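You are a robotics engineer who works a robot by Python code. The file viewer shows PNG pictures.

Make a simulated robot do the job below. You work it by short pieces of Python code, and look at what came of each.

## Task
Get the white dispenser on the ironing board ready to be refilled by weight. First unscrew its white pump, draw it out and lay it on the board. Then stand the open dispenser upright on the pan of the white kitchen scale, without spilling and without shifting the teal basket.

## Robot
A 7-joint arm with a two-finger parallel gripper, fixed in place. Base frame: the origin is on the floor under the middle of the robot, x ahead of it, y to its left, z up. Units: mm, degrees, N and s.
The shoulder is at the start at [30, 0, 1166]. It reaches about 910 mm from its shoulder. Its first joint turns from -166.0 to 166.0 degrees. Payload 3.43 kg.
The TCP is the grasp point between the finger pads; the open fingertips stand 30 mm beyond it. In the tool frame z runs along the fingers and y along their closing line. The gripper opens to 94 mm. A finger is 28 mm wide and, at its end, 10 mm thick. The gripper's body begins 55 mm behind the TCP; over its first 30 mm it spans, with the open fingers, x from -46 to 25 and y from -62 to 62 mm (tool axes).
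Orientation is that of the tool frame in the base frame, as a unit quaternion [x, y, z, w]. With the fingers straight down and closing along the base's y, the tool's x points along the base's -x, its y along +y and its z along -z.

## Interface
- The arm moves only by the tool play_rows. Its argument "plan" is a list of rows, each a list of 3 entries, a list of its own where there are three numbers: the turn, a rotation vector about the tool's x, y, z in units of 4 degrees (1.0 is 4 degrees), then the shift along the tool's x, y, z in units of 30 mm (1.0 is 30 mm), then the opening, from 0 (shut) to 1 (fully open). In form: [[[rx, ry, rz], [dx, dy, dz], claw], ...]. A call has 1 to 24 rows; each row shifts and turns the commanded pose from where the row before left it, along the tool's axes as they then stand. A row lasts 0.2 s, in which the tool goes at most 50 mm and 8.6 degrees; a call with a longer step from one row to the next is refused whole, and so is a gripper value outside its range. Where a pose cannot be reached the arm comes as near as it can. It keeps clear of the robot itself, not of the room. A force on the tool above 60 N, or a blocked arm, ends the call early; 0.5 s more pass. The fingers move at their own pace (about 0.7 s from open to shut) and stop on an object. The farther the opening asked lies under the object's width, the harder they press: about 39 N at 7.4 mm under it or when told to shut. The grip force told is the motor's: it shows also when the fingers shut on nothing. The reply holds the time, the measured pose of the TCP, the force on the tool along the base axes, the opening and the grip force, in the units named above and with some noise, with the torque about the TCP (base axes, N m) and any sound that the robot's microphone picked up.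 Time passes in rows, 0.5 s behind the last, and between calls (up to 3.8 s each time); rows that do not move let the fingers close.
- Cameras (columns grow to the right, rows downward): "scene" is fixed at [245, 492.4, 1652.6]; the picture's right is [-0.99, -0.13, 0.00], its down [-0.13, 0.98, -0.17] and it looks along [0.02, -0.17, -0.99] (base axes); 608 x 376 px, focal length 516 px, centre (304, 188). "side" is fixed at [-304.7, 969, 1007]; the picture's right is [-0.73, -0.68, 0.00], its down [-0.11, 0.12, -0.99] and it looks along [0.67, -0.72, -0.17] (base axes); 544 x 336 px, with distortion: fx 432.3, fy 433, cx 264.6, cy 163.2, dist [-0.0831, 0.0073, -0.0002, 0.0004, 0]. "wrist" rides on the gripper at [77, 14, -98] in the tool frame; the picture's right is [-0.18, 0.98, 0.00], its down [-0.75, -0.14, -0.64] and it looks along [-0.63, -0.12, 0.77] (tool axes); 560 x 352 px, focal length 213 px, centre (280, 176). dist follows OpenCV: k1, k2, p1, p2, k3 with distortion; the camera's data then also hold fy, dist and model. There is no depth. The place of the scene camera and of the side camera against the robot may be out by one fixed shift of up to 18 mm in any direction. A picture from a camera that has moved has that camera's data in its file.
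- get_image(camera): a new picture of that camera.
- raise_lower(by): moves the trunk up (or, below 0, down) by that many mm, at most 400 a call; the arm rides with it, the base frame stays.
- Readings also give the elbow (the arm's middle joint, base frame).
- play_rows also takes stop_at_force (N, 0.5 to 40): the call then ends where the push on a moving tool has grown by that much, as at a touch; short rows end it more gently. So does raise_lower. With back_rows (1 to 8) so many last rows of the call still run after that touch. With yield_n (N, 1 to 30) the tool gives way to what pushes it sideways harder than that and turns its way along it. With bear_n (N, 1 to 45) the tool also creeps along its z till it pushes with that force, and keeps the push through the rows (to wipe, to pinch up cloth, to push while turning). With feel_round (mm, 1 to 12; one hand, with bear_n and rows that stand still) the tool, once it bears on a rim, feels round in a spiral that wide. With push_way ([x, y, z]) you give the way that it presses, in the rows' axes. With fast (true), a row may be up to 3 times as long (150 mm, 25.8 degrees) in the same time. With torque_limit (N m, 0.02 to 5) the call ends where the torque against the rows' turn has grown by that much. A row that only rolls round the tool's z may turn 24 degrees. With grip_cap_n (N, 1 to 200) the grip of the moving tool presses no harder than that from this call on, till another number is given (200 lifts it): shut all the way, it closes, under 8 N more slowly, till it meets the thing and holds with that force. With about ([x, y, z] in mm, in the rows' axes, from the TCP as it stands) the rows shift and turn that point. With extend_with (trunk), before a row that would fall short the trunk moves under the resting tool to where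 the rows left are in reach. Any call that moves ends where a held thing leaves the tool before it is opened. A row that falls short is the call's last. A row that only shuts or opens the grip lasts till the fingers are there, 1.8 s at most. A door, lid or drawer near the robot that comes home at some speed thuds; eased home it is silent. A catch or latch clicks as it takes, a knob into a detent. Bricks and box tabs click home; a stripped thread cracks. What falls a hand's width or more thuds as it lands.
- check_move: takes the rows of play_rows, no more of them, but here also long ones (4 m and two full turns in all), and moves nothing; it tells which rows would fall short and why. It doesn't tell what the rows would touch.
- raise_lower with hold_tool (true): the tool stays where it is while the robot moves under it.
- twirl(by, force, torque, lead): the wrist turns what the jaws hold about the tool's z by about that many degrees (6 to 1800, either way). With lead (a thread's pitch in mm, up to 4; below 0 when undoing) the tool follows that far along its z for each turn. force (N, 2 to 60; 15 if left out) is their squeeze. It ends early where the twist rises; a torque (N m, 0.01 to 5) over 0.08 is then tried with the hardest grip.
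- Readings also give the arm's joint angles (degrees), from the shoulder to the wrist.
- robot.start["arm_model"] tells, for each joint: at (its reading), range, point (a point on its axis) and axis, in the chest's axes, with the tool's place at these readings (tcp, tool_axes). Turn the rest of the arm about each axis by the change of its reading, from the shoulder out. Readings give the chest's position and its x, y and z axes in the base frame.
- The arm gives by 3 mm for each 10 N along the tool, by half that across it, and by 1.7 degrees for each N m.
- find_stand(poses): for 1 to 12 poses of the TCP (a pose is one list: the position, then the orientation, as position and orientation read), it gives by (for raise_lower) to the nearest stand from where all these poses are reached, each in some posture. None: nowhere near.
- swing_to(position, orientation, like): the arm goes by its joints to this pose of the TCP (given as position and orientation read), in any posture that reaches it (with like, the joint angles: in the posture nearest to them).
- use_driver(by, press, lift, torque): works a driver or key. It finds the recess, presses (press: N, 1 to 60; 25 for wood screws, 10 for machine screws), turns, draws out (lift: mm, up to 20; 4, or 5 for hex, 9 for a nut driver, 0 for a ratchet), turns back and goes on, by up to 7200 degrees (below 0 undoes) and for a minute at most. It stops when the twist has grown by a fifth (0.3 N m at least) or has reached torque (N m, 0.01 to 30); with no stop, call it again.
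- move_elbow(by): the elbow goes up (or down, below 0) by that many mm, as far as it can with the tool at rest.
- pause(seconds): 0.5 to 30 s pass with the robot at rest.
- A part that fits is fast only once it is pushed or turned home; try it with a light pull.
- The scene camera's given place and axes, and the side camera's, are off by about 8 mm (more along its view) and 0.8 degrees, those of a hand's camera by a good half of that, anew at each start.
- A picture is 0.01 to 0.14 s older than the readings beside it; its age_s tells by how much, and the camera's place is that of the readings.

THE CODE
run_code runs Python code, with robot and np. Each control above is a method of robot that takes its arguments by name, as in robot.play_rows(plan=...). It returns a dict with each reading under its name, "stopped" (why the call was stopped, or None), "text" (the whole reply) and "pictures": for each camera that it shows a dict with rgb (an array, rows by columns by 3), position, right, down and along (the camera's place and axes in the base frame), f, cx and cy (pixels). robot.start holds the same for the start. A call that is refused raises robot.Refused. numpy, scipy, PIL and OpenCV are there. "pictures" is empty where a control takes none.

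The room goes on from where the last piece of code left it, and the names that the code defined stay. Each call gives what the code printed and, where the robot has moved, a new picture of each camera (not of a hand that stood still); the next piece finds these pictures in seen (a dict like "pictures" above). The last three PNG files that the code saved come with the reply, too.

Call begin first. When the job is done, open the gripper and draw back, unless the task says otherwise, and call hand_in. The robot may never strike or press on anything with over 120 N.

Request:
begin()

```text
The code runs in /workdir/runs/start0.
clock: 0.0
position: [20.2, 446.6, 1026.2]
orientation: [0.0, 1.0, 0.0, -0.001]
force: [-0.7, 0.3, 0.2]
wrist_torque: [0.02, 0.01, -0.02]
grip_width: 93.8
grip_force: 0.1
joint angles: [-86.7, 28.4, 5.7, 112.7, -4.3, 39.2, 95.0]
elbow: [38.1, 209.3, 1466.2]
trunk travel left (down, up): [-175.0, 415.0]
chest position: [0.1, 0.3, 1165.2]
chest axes: [[1.0, 0.0004, 0.0], [-0.0004, 1.0, -0.0002], [0.0, 0.0002, 1.0]]
at 0 s; pictures: scene, wrist, side
```

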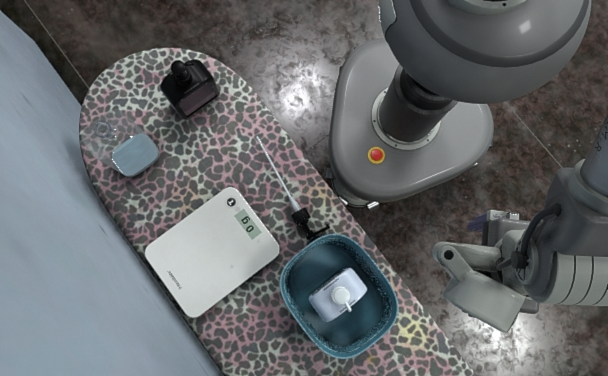

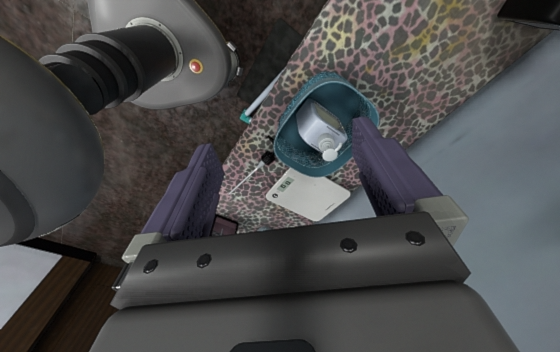

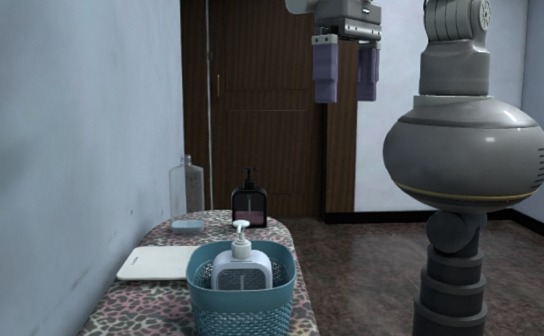

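```python
from PIL import Image
import cv2, json
st=robot.start
print({k:v for k,v in st.items() if k not in('pictures',)})
for k,p in st['pictures'].items():
    print(k,{a:b for a,b in p.items() if a!='rgb'})
def crop(p,box,s,name):
    im=Image.fromarray(np.asarray(p['rgb']).astype(np.uint8)).crop(box)
    im=im.resize((im.width*s,im.height*s),Image.BICUBIC); im.save(name)
P=st['pictures']
crop(P['scene'],(60,30,440,376),3,'a.png')
crop(P['side'],(100,140,340,336),5,'b.png')
crop(P['wrist'],(200,40,420,260),5,'c.png')
```

```text
{'stopped': None, 'text': 'clock: 0.0\nposition: [20.2, 446.6, 1026.2]\norientation: [0.0, 1.0, 0.0, -0.001]\nforce: [-0.7, 0.3, 0.2]\nwrist_torque: [0.02, 0.01, -0.02]\ngrip_width: 93.8\ngrip_force: 0.1\njoint angles: [-86.7, 28.4, 5.7, 112.7, -4.3, 39.2, 95.0]\nelbow: [38.1, 209.3, 1466.2]\ntrunk travel left (down, up): [-175.0, 415.0]\nchest position: [0.1, 0.3, 1165.2]\nchest axes: [[1.0, 0.0004, 0.0], [-0.0004, 1.0, -0.0002], [0.0, 0.0002, 1.0]]', 'clock': 0.0, 'position': [20.2, 446.6, 1026.2], 'orientation': [0.0, 1.0, 0.0, -0.001], 'force': [-0.7, 0.3, 0.2], 'wrist_torque': [0.02, 0.01, -0.02], 'grip_width': 93.8, 'grip_force': 0.1, 'joint angles': [-86.7, 28.4, 5.7, 112.7, -4.3, 39.2, 95.0], 'elbow': [38.1, 209.3, 1466.2], 'trunk travel left (down, up)': [-175.0, 415.0], 'chest position': [0.1, 0.3, 1165.2], 'chest axes': [[1.0, 0.0004, 0.0], [-0.0004, 1.0, -0.0002], [0.0, 0.0002, 1.0]], 'arm_model': {'at': [-86.66, 28.35, 5.73, 112.68, -4.3, 39.16, 95.02], 'range': [[-164.0, 164.0], [-84.0, 118.0], [-147.0, 147.0], [2.0, 147.0], [-164.0, 164.0], [-115.0, 115.0], [-172.0, 172.0]], 'point': [[30.0, -0.2, -165.4], [30.0, -0.2, 0.2], [33.0, 51.5, 96.4], [38.2, 205.3, 302.9], [32.5, 302.1, 243.2], [19.8, 445.9, 66.0], [19.8, 445.9, -4.0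]], 'axis': [[0.0, 0.0002, -1.0], [-0.9983, 0.0583, 0.0], [0.0277, 0.4739, 0.8801], [-0.9984, -0.0297, 0.0474], [-0.0555, 0.6292, -0.7752], [-0.9961, -0.0879, 0.0], [0.0, 0.0003, -1.0]], 'slides': [False, False, False, False, False, False, False], 'tcp': [19.8, 445.9, -139.0], 'tool_axes': [[-1.0, -0.0004, 0.0], [-0.0004, 1.0, 0.0003], [0.0, 0.0003, -1.0]]}}
scene {'position': array([ 245. ,  492.4, 1652.6]), 'right': array([-0.991 , -0.1336,  0.    ]), 'down': array([-0.1317,  0.977 , -0.1676]), 'along': array([ 0.0224, -0.1661, -0.9859]), 'f': 516.5, 'cx': 304.0, 'cy': 188.0, 'age_s': 0.033}
wrist {'position': array([ -57.4,  461.6, 1123.5]), 'right': array([1.845e-01, 9.829e-01, 8.000e-04]), 'down': array([ 0.7533, -0.142 ,  0.6421]), 'along': array([ 0.6312, -0.1179, -0.7666]), 'f': 212.9, 'cx': 280.0, 'cy': 176.0, 'age_s': 0.053}
side {'position': array([-304.7,  969. , 1007. ]), 'right': array([-0.7312, -0.6821,  0.    ]), 'down': array([-0.1147,  0.1229, -0.9858]), 'along': array([ 0.6724, -0.7208, -0.1681]), 'f': 432.3, 'cx': 264.6, 'cy': 163.2, 'fy': 433.0, 'dist': array([-0.0831,  0.0073, -0.0002,  0.0004,  0.    ]), 'model': 'radial', 'age_s': 0.026}
at 0 s; pictures: a.png, b.png, c.png
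```

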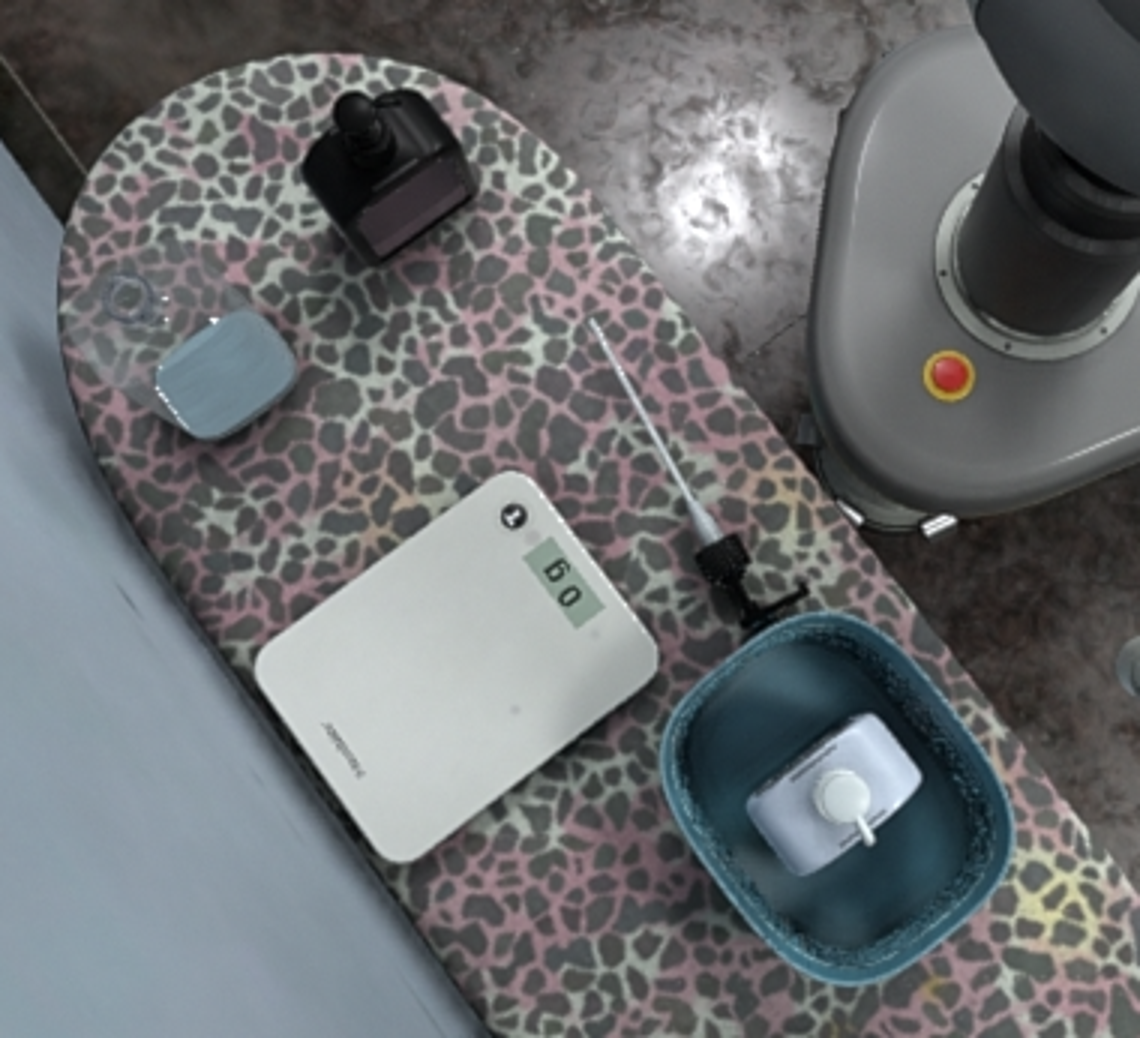

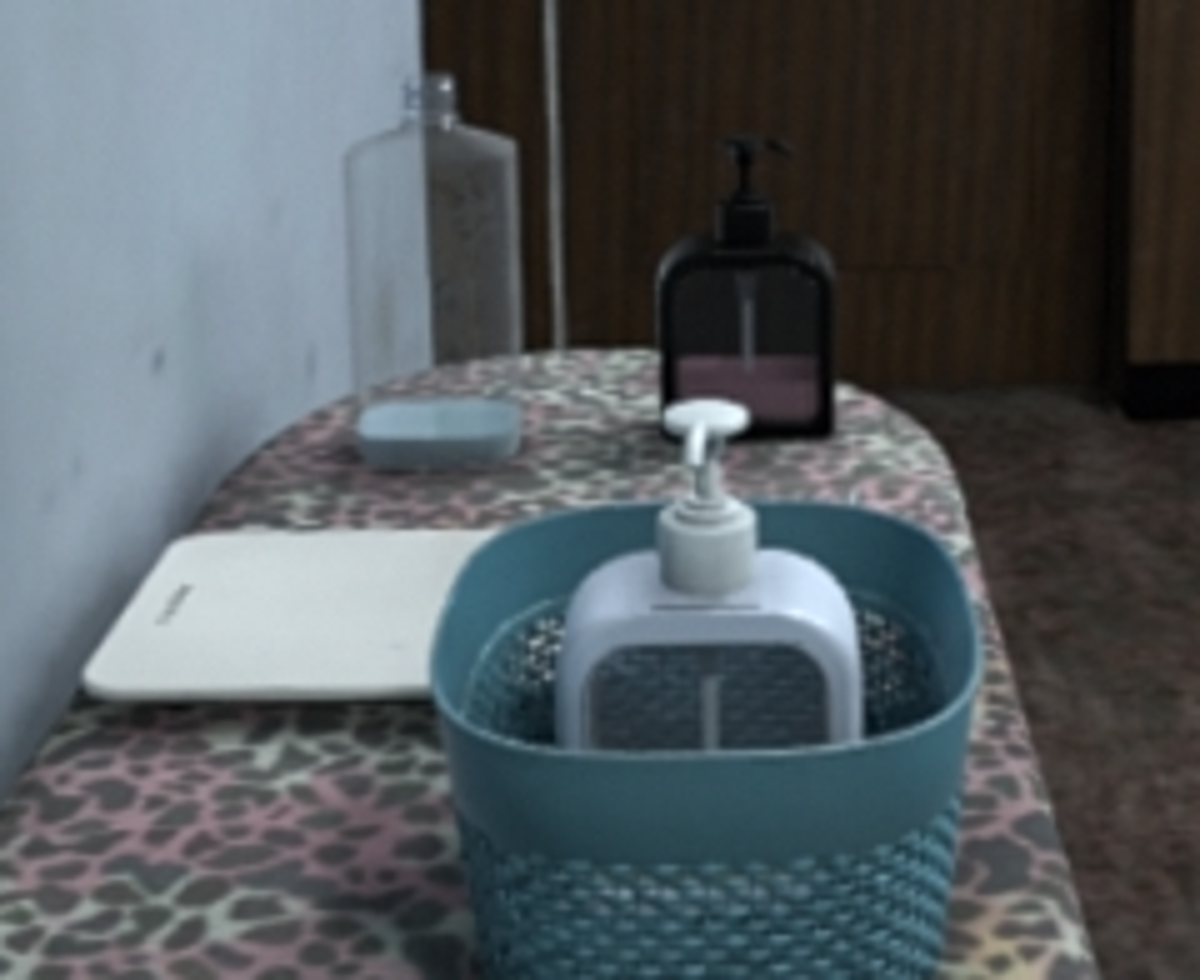

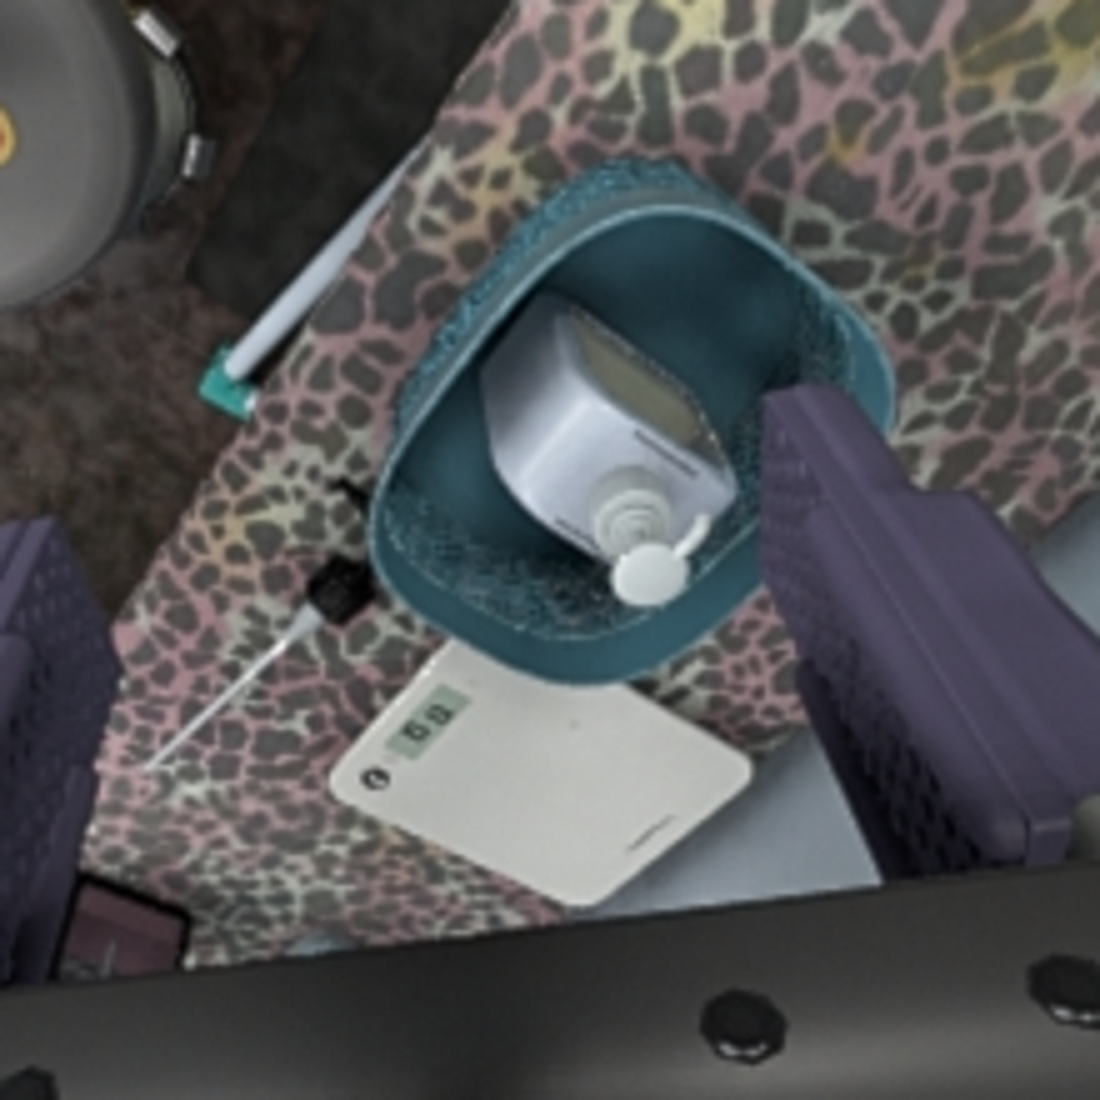

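```python
from scipy.spatial.transform import Rotation as Rot
def ray(p,u,v):
    f=p['f']; fy=p.get('fy',f)
    x=(u-p['cx'])/f; y=(v-p['cy'])/fy
    if 'dist' in p:
        K=np.array([[f,0,p['cx']],[0,fy,p['cy']],[0,0,1.]])
        x,y=cv2.undistortPoints(np.array([[[u,v]]],float),K,np.array(p['dist'],float))[0,0]
    d=x*np.array(p['right'])+y*np.array(p['down'])+np.array(p['along'])
    return np.array(p['position'],float),d/np.linalg.norm(d)
def tri(obs):
    A=np.zeros((3,3));b=np.zeros(3);rs=[]
    for p,u,v in obs:
        o,d=ray(p,u,v);M=np.eye(3)-np.outer(d,d);A+=M;b+=M@o;rs.append((o,M))
    X=np.linalg.solve(A,b)
    return X.round(1),[round(float(np.linalg.norm(M@(X-o))),1) for o,M in rs]
def atz(p,u,v,z):
    o,d=ray(p,u,v);return (o+d*(z-o[2])/d[2]).round(1)
def proj(p,X):
    X=np.asarray(X,float)-np.array(p['position']);z=X@np.array(p['along']);x=X@np.array(p['right'])/z;y=X@np.array(p['down'])/z
    f=p['f'];fy=p.get('fy',f)
    if 'dist' in p:
        k1,k2,p1,p2,k3=p['dist'];r2=x*x+y*y;s=1+k1*r2+k2*r2*r2+k3*r2**3
        x,y=x*s+2*p1*x*y+p2*(r2+2*x*x),y*s+p1*(r2+2*y*y)+2*p2*x*y
    return np.stack([f*x+p['cx'],fy*y+p['cy']],-1)
S,W,D=P['scene'],P['wrist'],P['side']
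a=lambda u,v:(S,60+u/3,30+v/3)
b=lambda u,v:(D,100+u/5,140+v/5)
c=lambda u,v:(W,200+u/5,40+v/5)
print('head',tri([a(843,795),b(707,414),c(650,575)]))
print('nozzle tip',tri([a(868,842),b(695,455),c(706,520)]))
print('scale corner wall near',tri([a(400,862),b(85,690),c(752,770)]))
print('scale button',tri([a(514,517),c(375,779)]))
print('scale logo',tri([a(343,752),b(175,604),c(650,835)]))
print('black tube tip',tri([a(592,320),c(147,768)]))
print('black collar',tri([a(722,560),c(342,590)]))
```

```text
head (array([178.6, 511.6, 797.1]), [4.3, 4.3, 0.2])
nozzle tip (array([161.6, 533.7, 792.6]), [5.2, 4.6, 0.8])
scale corner wall near (array([443.3, 593.9, 647.4]), [3.4, 2.8, 4.0])
scale button (array([403.5, 365.6, 656.1]), [5.9, 5.9])
scale logo (array([488.5, 529. , 651.3]), [5.5, 4.2, 4.1])
black tube tip (array([372.5, 227.5, 651.9]), [5.7, 5.7])
black collar (array([266. , 374.8, 647.6]), [5.5, 5.5])
at 0 s; pictures: none, as the robot has not moved
```

```python
R0=Rot.from_quat([0,1,0,0])
def RY(yaw): return Rot.from_euler('z',yaw,degrees=True)*R0
last=dict(robot.start)
def cur(): return np.array(last['position'],float),Rot.from_quat(last['orientation'])
def yaw_of(R):
    y=R.as_matrix()[:,1]; return np.degrees(np.arctan2(y[1],y[0]))-90
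def show(r,full=False):
    global last
    if 'position' in r: last=r
    if full: print(r['text']); return r
    R=Rot.from_quat(r['orientation'])
    print('t',r['clock'],'pos',r['position'],'yaw %.1f'%yaw_of(R),'z',R.as_matrix()[:,2].round(3),'F',r['force'],'T',r['wrist_torque'],'grip',r['grip_width'],r['grip_force'],'j',r['joint angles'],'stop',r['stopped'])
    known=('clock','position','orientation','force','wrist_torque','grip_width','grip_force','joint angles','elbow','trunk travel','chest')
    for l in r['text'].split('\n'):
        if not l.startswith(known): print('   >',l)
    return r
def mkrows(p1,R1,claw,step=25,astep=6,p0=None,Ra=None,n=None):
    if p0 is None: p0,Ra=cur()
    if R1 is None: R1=Ra
    p1=np.array(p1,float)
    rv=(Ra.inv()*R1).as_rotvec()
    if n is None: n=max(1,int(np.ceil(np.linalg.norm(p1-p0)/step)),int(np.ceil(np.degrees(np.linalg.norm(rv))/astep)))
    rows=[];R=Ra
    for i in range(n):
        d=R.inv().apply((p1-p0)/n)
        rows.append([(np.degrees(rv)/n/4).tolist(),(d/30).tolist(),float(claw)])
        R=R*Rot.from_rotvec(rv/n)
    return rows
def still(claw,n=1): return [[[0,0,0],[0,0,0],float(claw)] for _ in range(n)]
def play(rows,**kw):
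    r=None
    for i in range(0,len(rows),24):
        r=show(robot.play_rows(plan=rows[i:i+24],**kw))
        if r['stopped']: break
    return r
def goto(p,R,claw,step=25,astep=6,**kw):
    return play(mkrows(p,R,claw,step,astep),**kw)
def pic(cam):
    r=robot.get_image(camera=cam); return r['pictures'][cam]
rows=mkrows([178,512,900],RY(-54),1)
print(robot.check_move(plan=rows)['text'])
play(rows+still(1,2))
V={}
V['w1']=pic('wrist')
crop(V['w1'],(140,20,420,260),4,'a.png')
```

```text
every row is in reach
t 2.5 pos [177.2, 511.2, 899.8] yaw -54.0 z [-0.003 -0.001 -1.   ] F [0.7, 0.5, -0.7] T [0.0, 0.02, 0.04] grip 93.8 0.0 j [-78.9, 52.2, -7.2, 93.3, 10.0, 35.3, 120.1] stop None
   > mean force: [1.15, 1.0, -0.85]
   > joints allow a turn about the tool's z of: [90.0, -350.0]
at 3 s; pictures: scene, wrist, side, a.png
```

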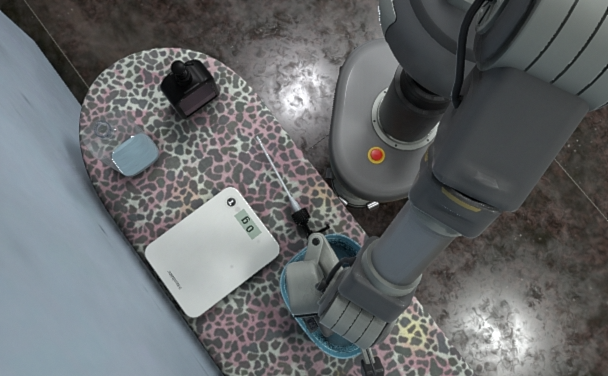

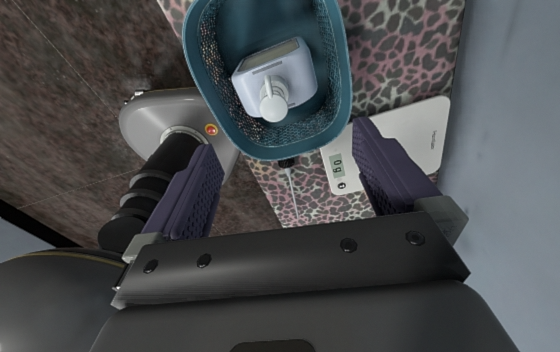

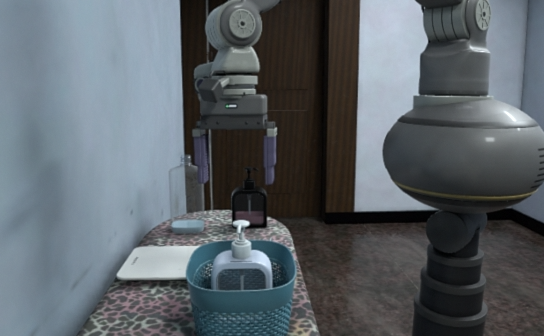

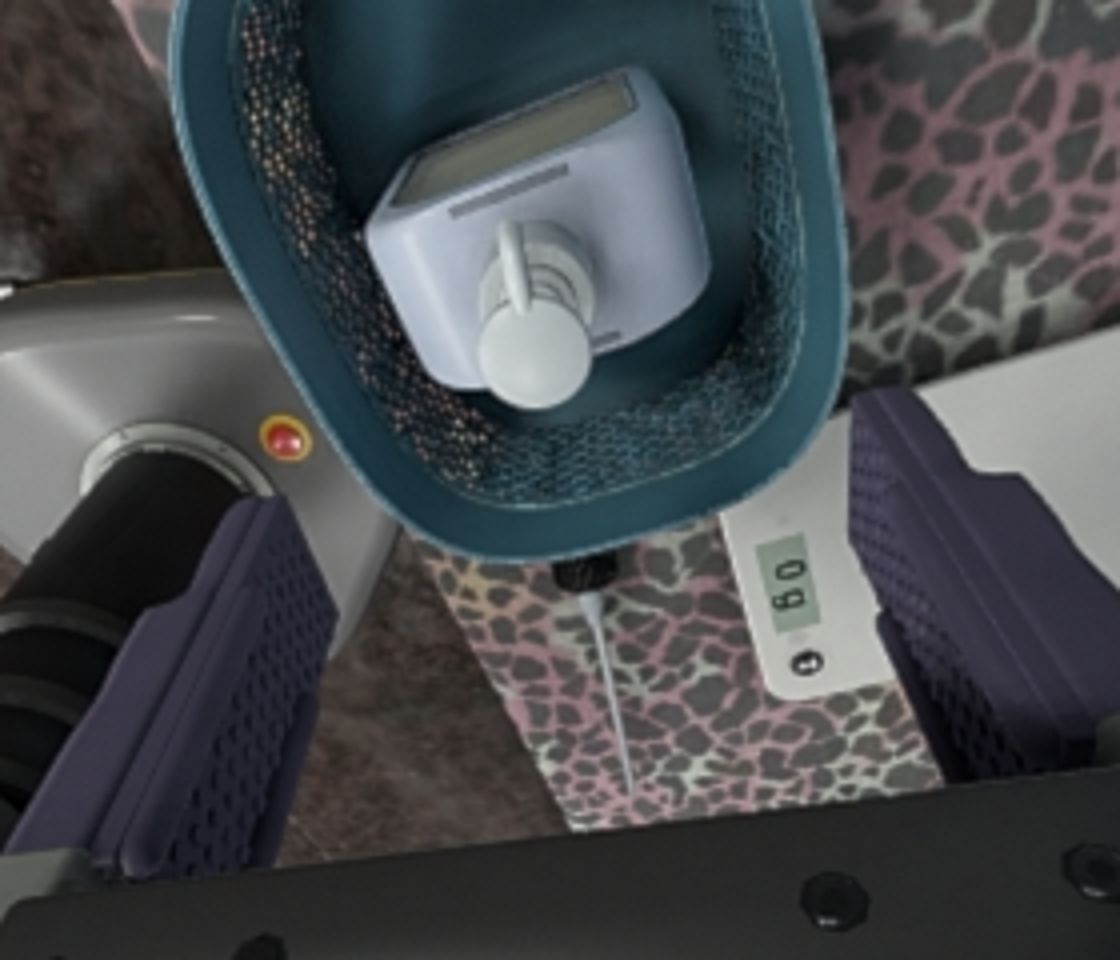

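```python
ims=[]
for yw in (-54,36,126,216):
    goto([178,512,850],RY(yw),1,astep=8)
    play(still(1,2))
    V['y%d'%yw]=p=pic('wrist')
    V['s%d'%yw]=pic('side')
    ims.append(Image.fromarray(p['rgb']).crop((210,40,350,180)).resize((700,700),Image.BICUBIC))
M=Image.new('RGB',(1400,1400))
for i,im in enumerate(ims): M.paste(im,((i%2)*700,(i//2)*700))
M.save('a.png')
```

```text
t 3.5 pos [179.8, 512.0, 852.6] yaw -53.7 z [ 0.008 -0.002 -1.   ] F [0.6, 0.7, -0.5] T [-0.04, -0.06, 0.0] grip 93.8 0.0 j [-78.9, 58.2, -7.0, 91.4, 10.7, 31.0, 119.9] stop None
   > joints allow a turn about the tool's z of: [90.0, -340.0]
t 3.9 pos [179.6, 512.0, 852.2] yaw -53.7 z [ 0.008 -0.002 -1.   ] F [-0.1, -0.5, 0.2] T [-0.03, 0.02, 0.01] grip 93.8 0.1 j [-78.9, 58.2, -7.0, 91.4, 10.7, 30.9, 120.0] stop None
   > mean force: [-0.07, 0.04, -0.38]
   > joints allow a turn about the tool's z of: [90.0, -340.0]
t 6.9 pos [178.1, 513.1, 848.4] yaw 35.9 z [-0.002  0.006 -1.   ] F [0.1, 0.5, 0.0] T [-0.01, -0.01, 0.03] grip 93.8 0.0 j [-64.8, 59.3, 13.0, 91.2, -21.1, 31.6, 53.7] stop None
   > joints allow a turn about the tool's z of: [180.0, -250.0]
t 7.3 pos [178.2, 513.2, 848.0] yaw 35.9 z [-0.002  0.006 -1.   ] F [-0.3, -0.3, 0.0] T [-0.02, 0.01, 0.0] grip 93.8 0.0 j [-64.7, 59.4, 13.0, 91.1, -21.1, 31.6, 53.7] stop None
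   > mean force: [-0.15, -0.27, 0.46]
   > joints allow a turn about the tool's z of: [180.0, -250.0]
t 10.3 pos [176.0, 512.3, 851.8] yaw -234.0 z [ 0.004 -0.002 -1.   ] F [-0.4, 0.0, 1.5] T [-0.03, -0.01, 0.0] grip 93.8 0.0 j [-52.0, 63.5, 32.3, 91.3, -48.3, 40.0, -17.7] stop None
   > joints allow a turn about the tool's z of: [270.0, -160.0]
t 10.7 pos [176.0, 512.3, 851.7] yaw -234.0 z [ 0.002 -0.001 -1.   ] F [0.1, 0.2, 0.0] T [-0.01, 0.0, 0.01] grip 93.8 0.1 j [-52.0, 63.5, 32.3, 91.3, -48.2, 40.0, -17.7] stop None
   > mean force: [0.03, -0.27, 0.15]
   > joints allow a turn about the tool's z of: [270.0, -160.0]
t 13.7 pos [178.6, 511.7, 847.7] yaw -144.4 z [-0.006 -0.002 -1.   ] F [-0.5, 0.3, 0.4] T [0.01, 0.0, 0.02] grip 93.8 0.0 j [-43.3, 70.3, 46.1, 90.9, -63.7, 48.8, -99.7] stop None
   > joints allow a turn about the tool's z of: [360.0, -70.0]
t 14.1 pos [178.6, 511.7, 847.6] yaw -144.5 z [-0.006 -0.002 -1.   ] F [1.0, 0.2, -1.0] T [-0.01, 0.0, 0.01] grip 93.8 0.0 j [-43.4, 70.2, 46.0, 90.9, -63.7, 48.8, -99.6] stop None
   > mean force: [0.06, -0.11, -0.05]
   > joints allow a turn about the tool's z of: [360.0, -70.0]
at 14 s; pictures: scene, wrist, side, a.png
```

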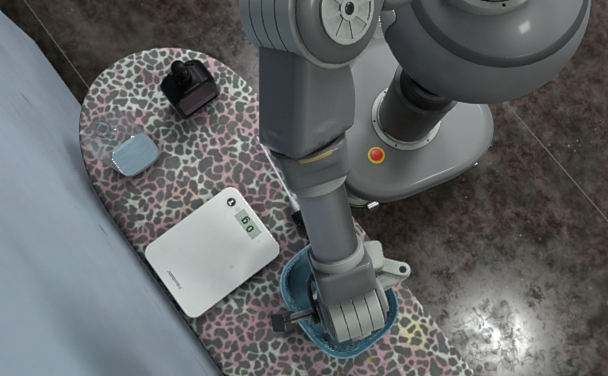

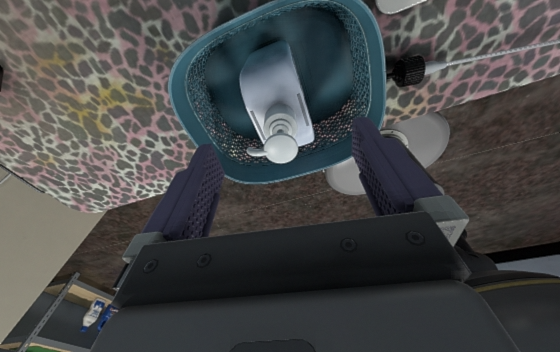

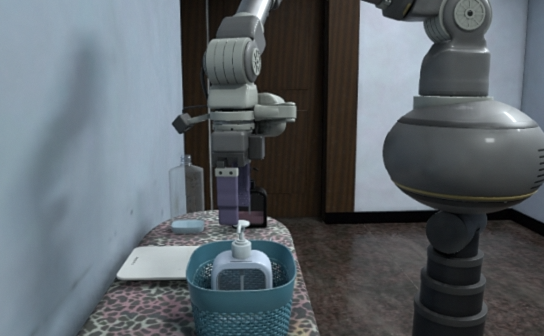

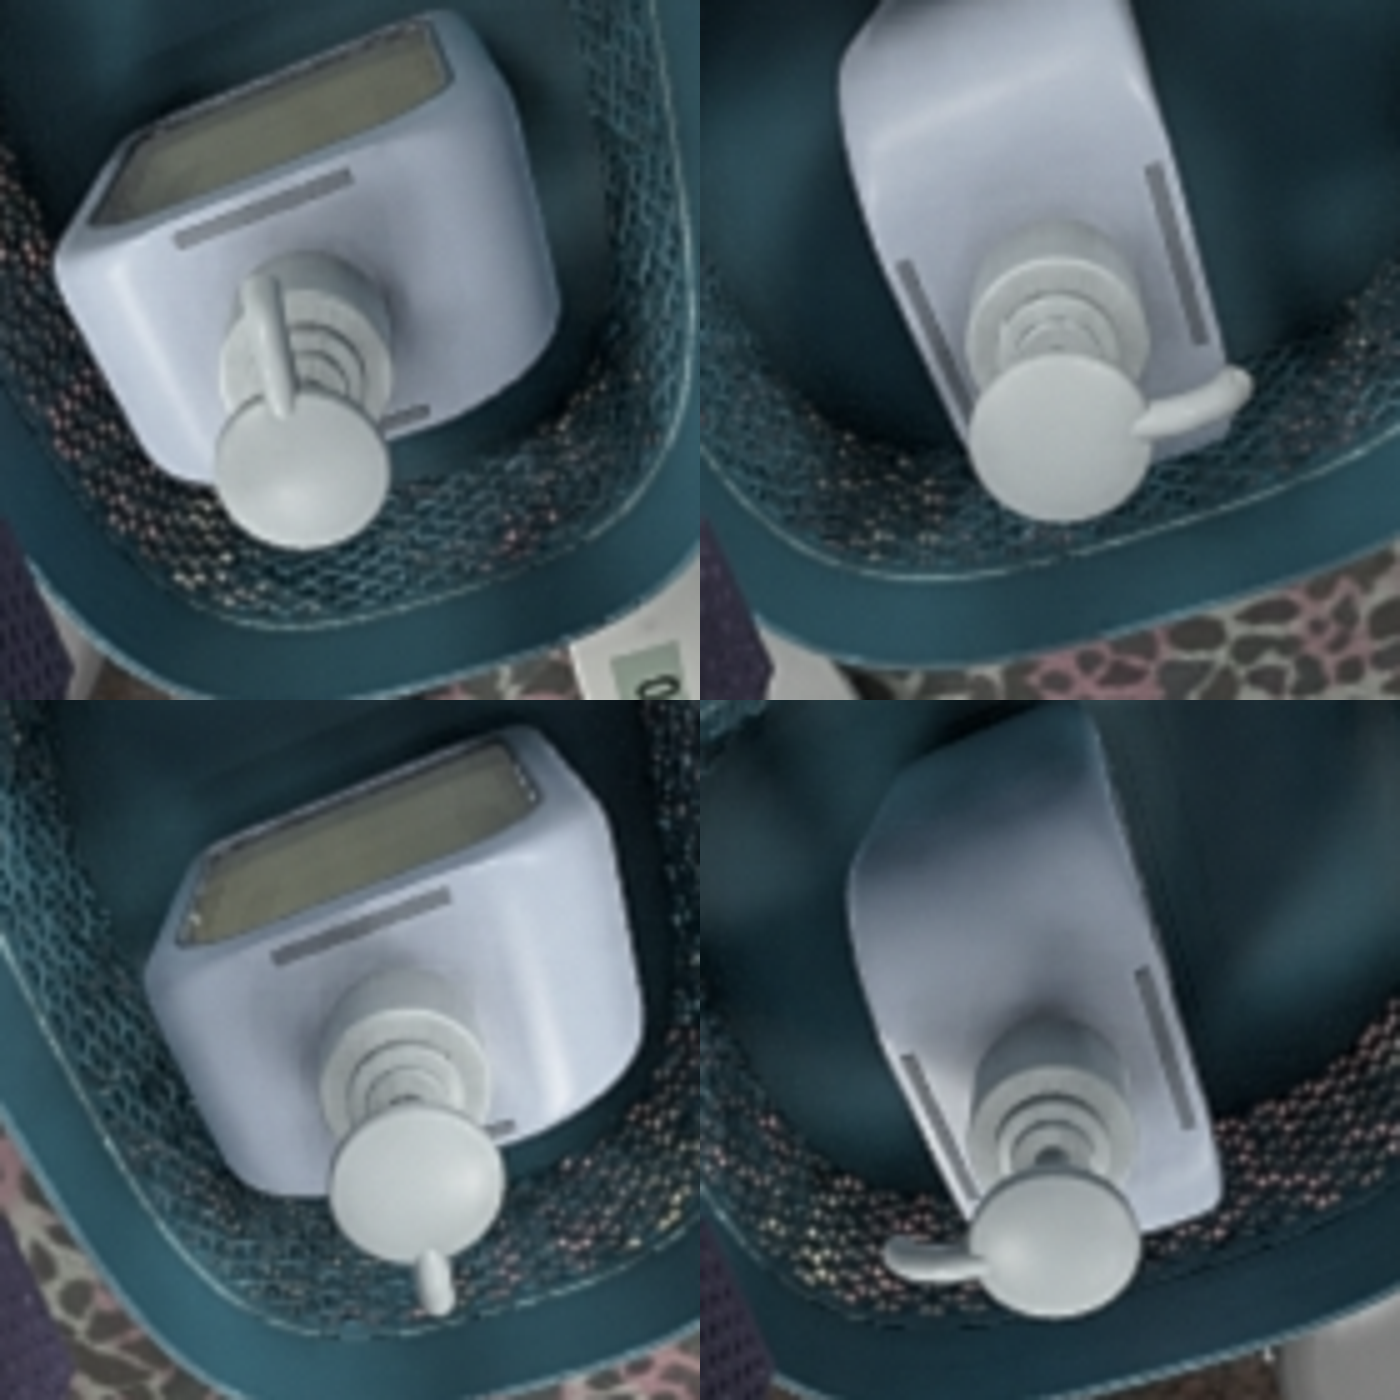

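```python
def m(i,u,v):
    k=['y-54','y36','y126','y216'][i]
    return (V[k],210+(u-(i%2)*700)/5,40+(v-(i//2)*700)/5)
H,e=tri([m(0,302,470),m(1,1060,437),m(2,417,1183),m(3,1056,1243)]);print('head',H,e)
C,e=tri([m(0,306,365),m(1,1056,340),m(2,405,1087),m(3,1051,1143)]);print('collar top',C,e)
for i,w,wc in ((0,174,173),(1,181,183),(2,174,170),(3,170,167)):
    p=m(i,0,0)[0]
    print('dia head',w/5/p['f']*((H-p['position'])@p['along']),'collar',wc/5/p['f']*((C-p['position'])@p['along']))
print('nozzle tip',tri([m(0,258,288),m(1,1240,380),m(2,438,1300),m(3,895,1250)]))
print('mark front a',tri([m(0,177,242),m(1,1201,345),m(3,908,1055)]))
print('mark front b',tri([m(0,352,177),m(1,1153,163),m(3,975,1197)]))
print('mark back a',tri([m(0,429,411),m(1,904,262),m(2,274,958),m(3,1188,1128)]))
print('mark back b',tri([m(2,451,895),m(3,1142,968)]))
crop(V['s-54'],(170,150,310,300),7,'a.png')
crop(V['s36'],(170,150,310,300),7,'b.png')
for z in (740,750,760,770,780,790,800): print(z,proj(D,[H[0],H[1],z]))
```

```text
head [170.  509.3 809.4] [2.1, 2.3, 2.9, 1.2]
collar top [169.5 509.7 775.5] [2.1, 1.6, 2.3, 1.2]
dia head 25.59105694692343 collar 29.598076759041795
dia head 25.439877313292627 collar 30.160968360732735
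dia head 25.759473255049326 collar 29.38239596054486
dia head 25.66124527947393 collar 29.287669318929076
nozzle tip (array([154.4, 529.8, 803.6]), [2.1, 2.5, 2.4, 1.1])
mark front a (array([158.3, 530.4, 771.2]), [17.2, 5.0, 13.8])
mark front b (array([152.3, 522.7, 759.1]), [21.1, 12.0, 11.0])
mark back a (array([187. , 494.8, 764.8]), [16.8, 17.3, 10.9, 12.3])
mark back b (array([170.2, 491.7, 695.2]), [10.0, 10.0])
740 [243.84879944 257.59513112]
750 [243.78740708 251.74074992]
760 [243.7263741 245.8495966]
770 [243.66571455 239.9218867 ]
780 [243.60544269 233.95785058]
790 [243.54557297 227.95773373]
800 [243.48612004 221.92179703]
at 14 s; pictures: a.png, b.png
```

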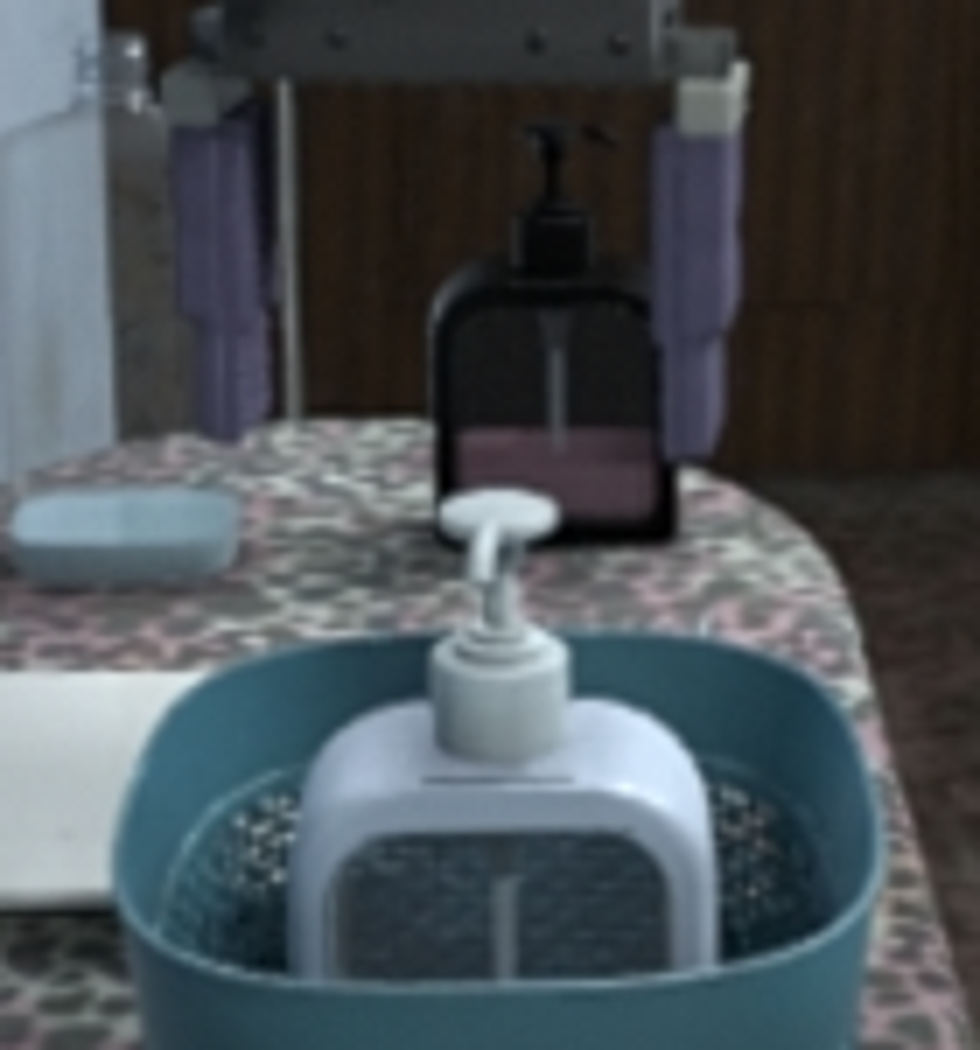

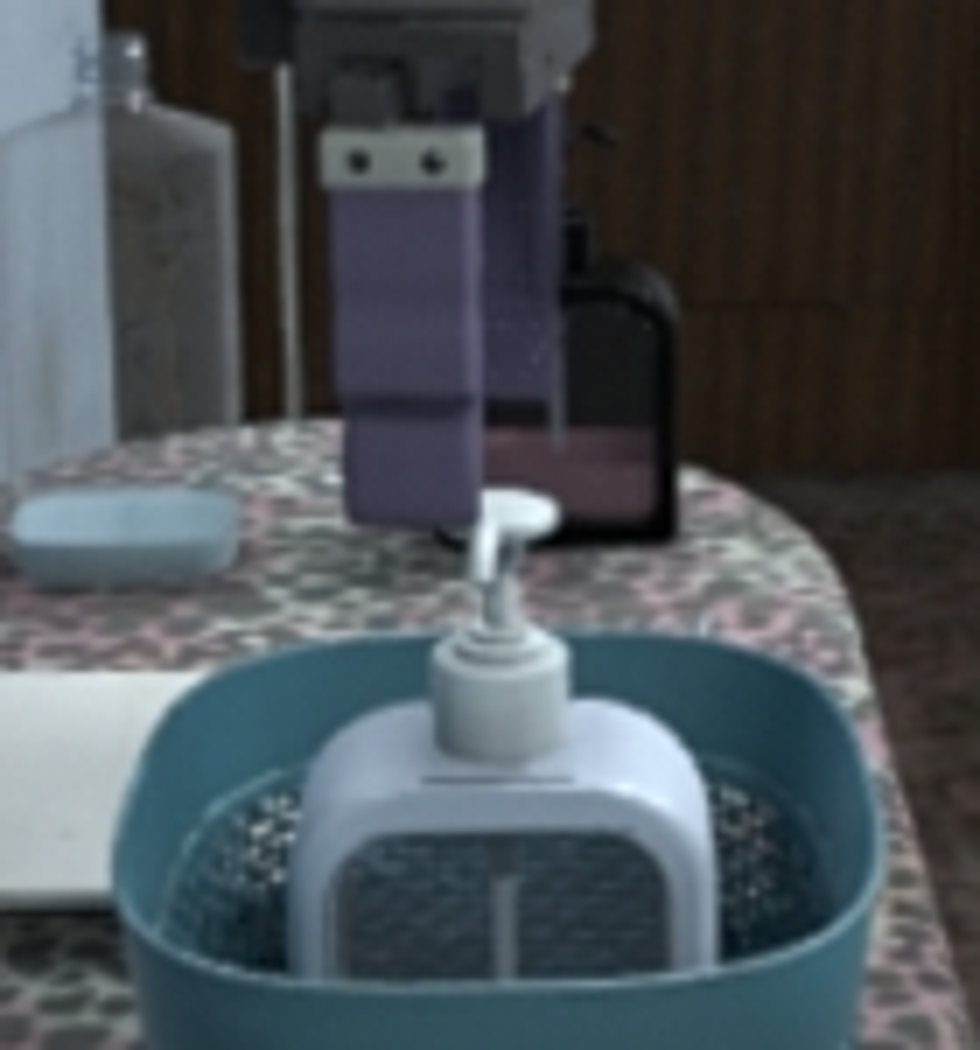

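```python
AX=np.array([169.7,509.5])
goto([*AX,855],RY(80),1,astep=8)
goto([*AX,855],RY(-53),1,astep=8)
play(still(0.55,3))
goto([*AX,805],RY(-53),0.55,step=10)
play(still(0.55,2))
w=pic('wrist');s=pic('side')
crop(w,(180,80,380,260),5,'a.png');crop(s,(170,150,310,300),7,'b.png')
```

```text
t 18.1 pos [170.7, 507.8, 854.6] yaw 80.3 z [ 0.001 -0.004 -1.   ] F [-0.1, -0.1, -0.6] T [0.01, 0.05, 0.0] grip 93.8 0.1 j [-58.7, 59.9, 22.7, 92.5, -35.6, 35.3, 20.6] stop None
   > joints allow a turn about the tool's z of: [220.0, -210.0]
t 22.1 pos [170.1, 509.7, 858.2] yaw -52.7 z [-0.001 -0.002 -1.   ] F [0.6, -0.8, -0.1] T [-0.01, 0.04, 0.0] grip 93.8 0.1 j [-79.2, 57.3, -6.4, 92.3, 10.6, 31.0, 119.4] stop None
   > joints allow a turn about the tool's z of: [90.0, -350.0]
t 23.2 pos [170.9, 510.4, 856.9] yaw -52.7 z [-0.001 -0.002 -1.   ] F [-0.5, 0.2, -0.3] T [0.03, -0.02, 0.04] grip 51.8 0.0 j [-79.2, 57.5, -6.4, 92.1, 10.6, 31.1, 119.5] stop None
   > mean force: [0.01, 0.19, 0.07]
   > joints allow a turn about the tool's z of: [90.0, -350.0]
t 25.1 pos [168.1, 508.8, 803.7] yaw -53.2 z [ 0.005  0.002 -1.   ] F [-0.4, 0.6, 0.7] T [-0.02, 0.01, -0.01] grip 51.8 0.0 j [-78.6, 64.1, -5.2, 89.6, 10.1, 26.5, 120.6] stop None
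   > joints allow a turn about the tool's z of: [90.0, -350.0]
t 25.5 pos [168.0, 508.9, 803.6] yaw -53.2 z [ 0.005  0.002 -1.   ] F [-0.2, -0.4, 0.2] T [-0.02, 0.01, -0.03] grip 51.8 0.0 j [-78.6, 64.1, -5.2, 89.6, 10.1, 26.5, 120.6] stop None
   > mean force: [-0.02, 0.0, 0.2]
   > joints allow a turn about the tool's z of: [90.0, -350.0]
at 26 s; pictures: scene, wrist, side, a.png, b.png
```

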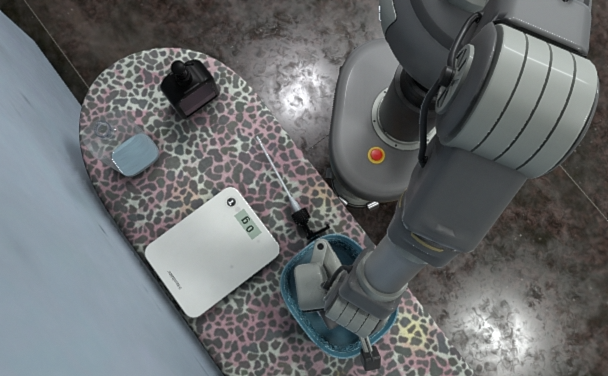

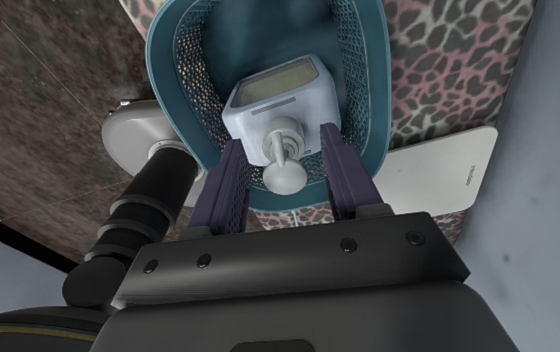

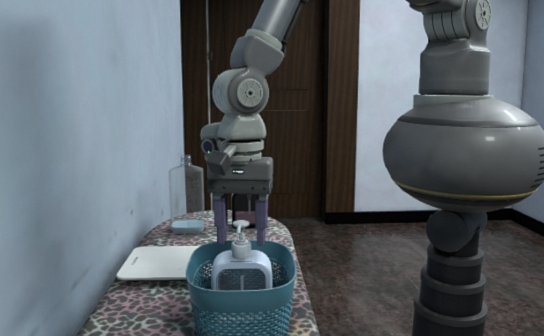

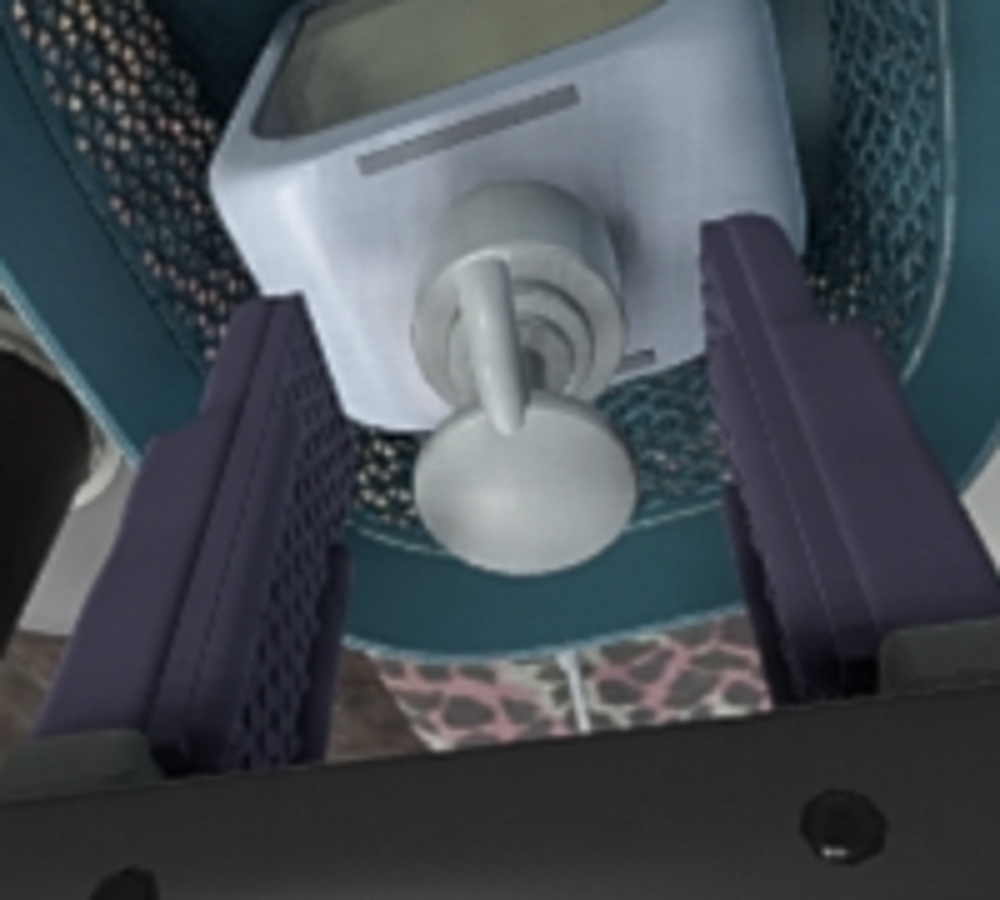

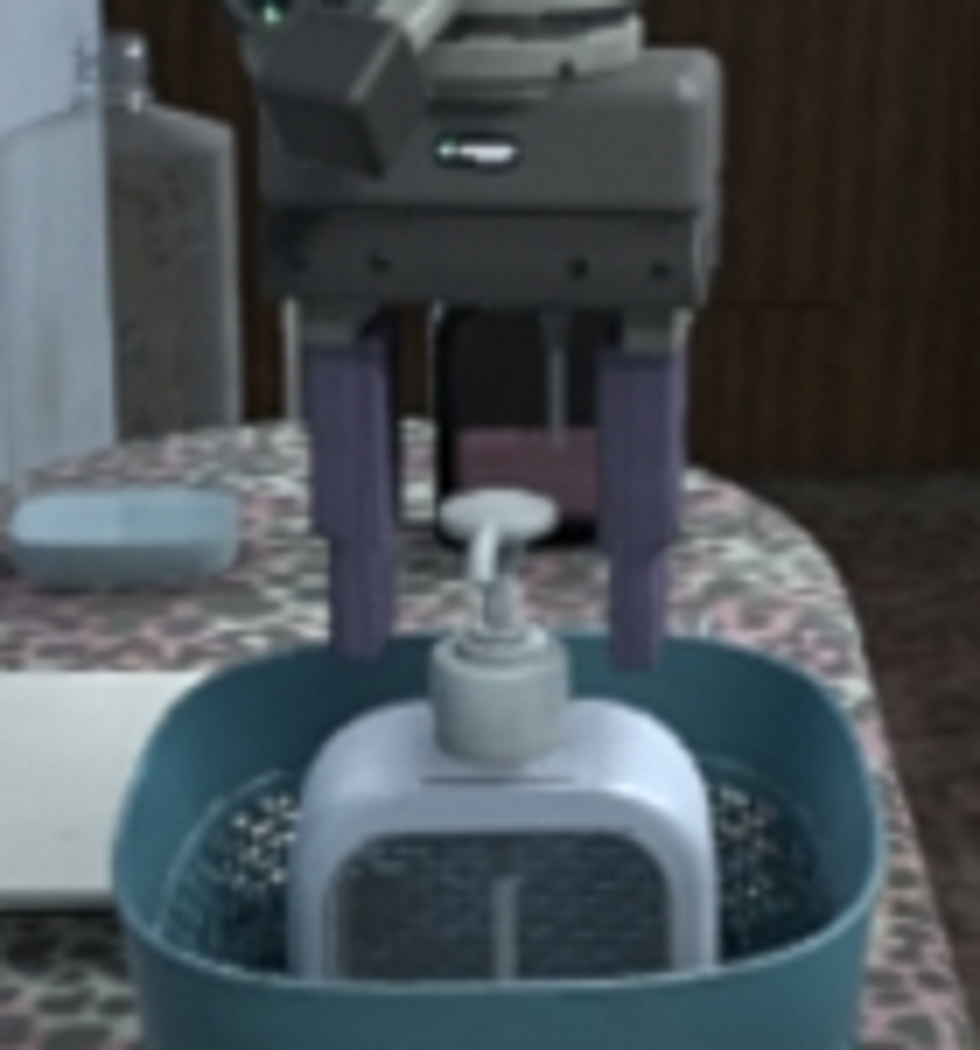

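```python
goto([*AX,783.5],RY(-53),0.42,step=5,stop_at_force=4)
play(still(0.42,3))
w=pic('wrist');s=pic('side')
crop(w,(180,80,380,260),5,'a.png');crop(s,(170,150,310,300),7,'b.png')
```

```text
t 27.0 pos [169.4, 512.8, 785.2] yaw -52.7 z [-0.004 -0.    -1.   ] F [-1.0, -0.2, -0.3] T [0.02, -0.01, 0.0] grip 40.0 0.1 j [-77.8, 67.0, -4.6, 87.3, 10.2, 26.1, 119.6] stop None
   > joints allow a turn about the tool's z of: [90.0, -340.0]
t 27.7 pos [169.4, 512.7, 785.1] yaw -52.7 z [-0.004 -0.    -1.   ] F [0.3, 0.6, 1.2] T [-0.01, -0.01, 0.03] grip 40.0 0.2 j [-77.8, 67.0, -4.6, 87.3, 10.2, 26.1, 119.6] stop None
   > mean force: [-0.17, 0.11, 0.3]
   > joints allow a turn about the tool's z of: [90.0, -340.0]
at 28 s; pictures: scene, wrist, side, a.png, b.png
```

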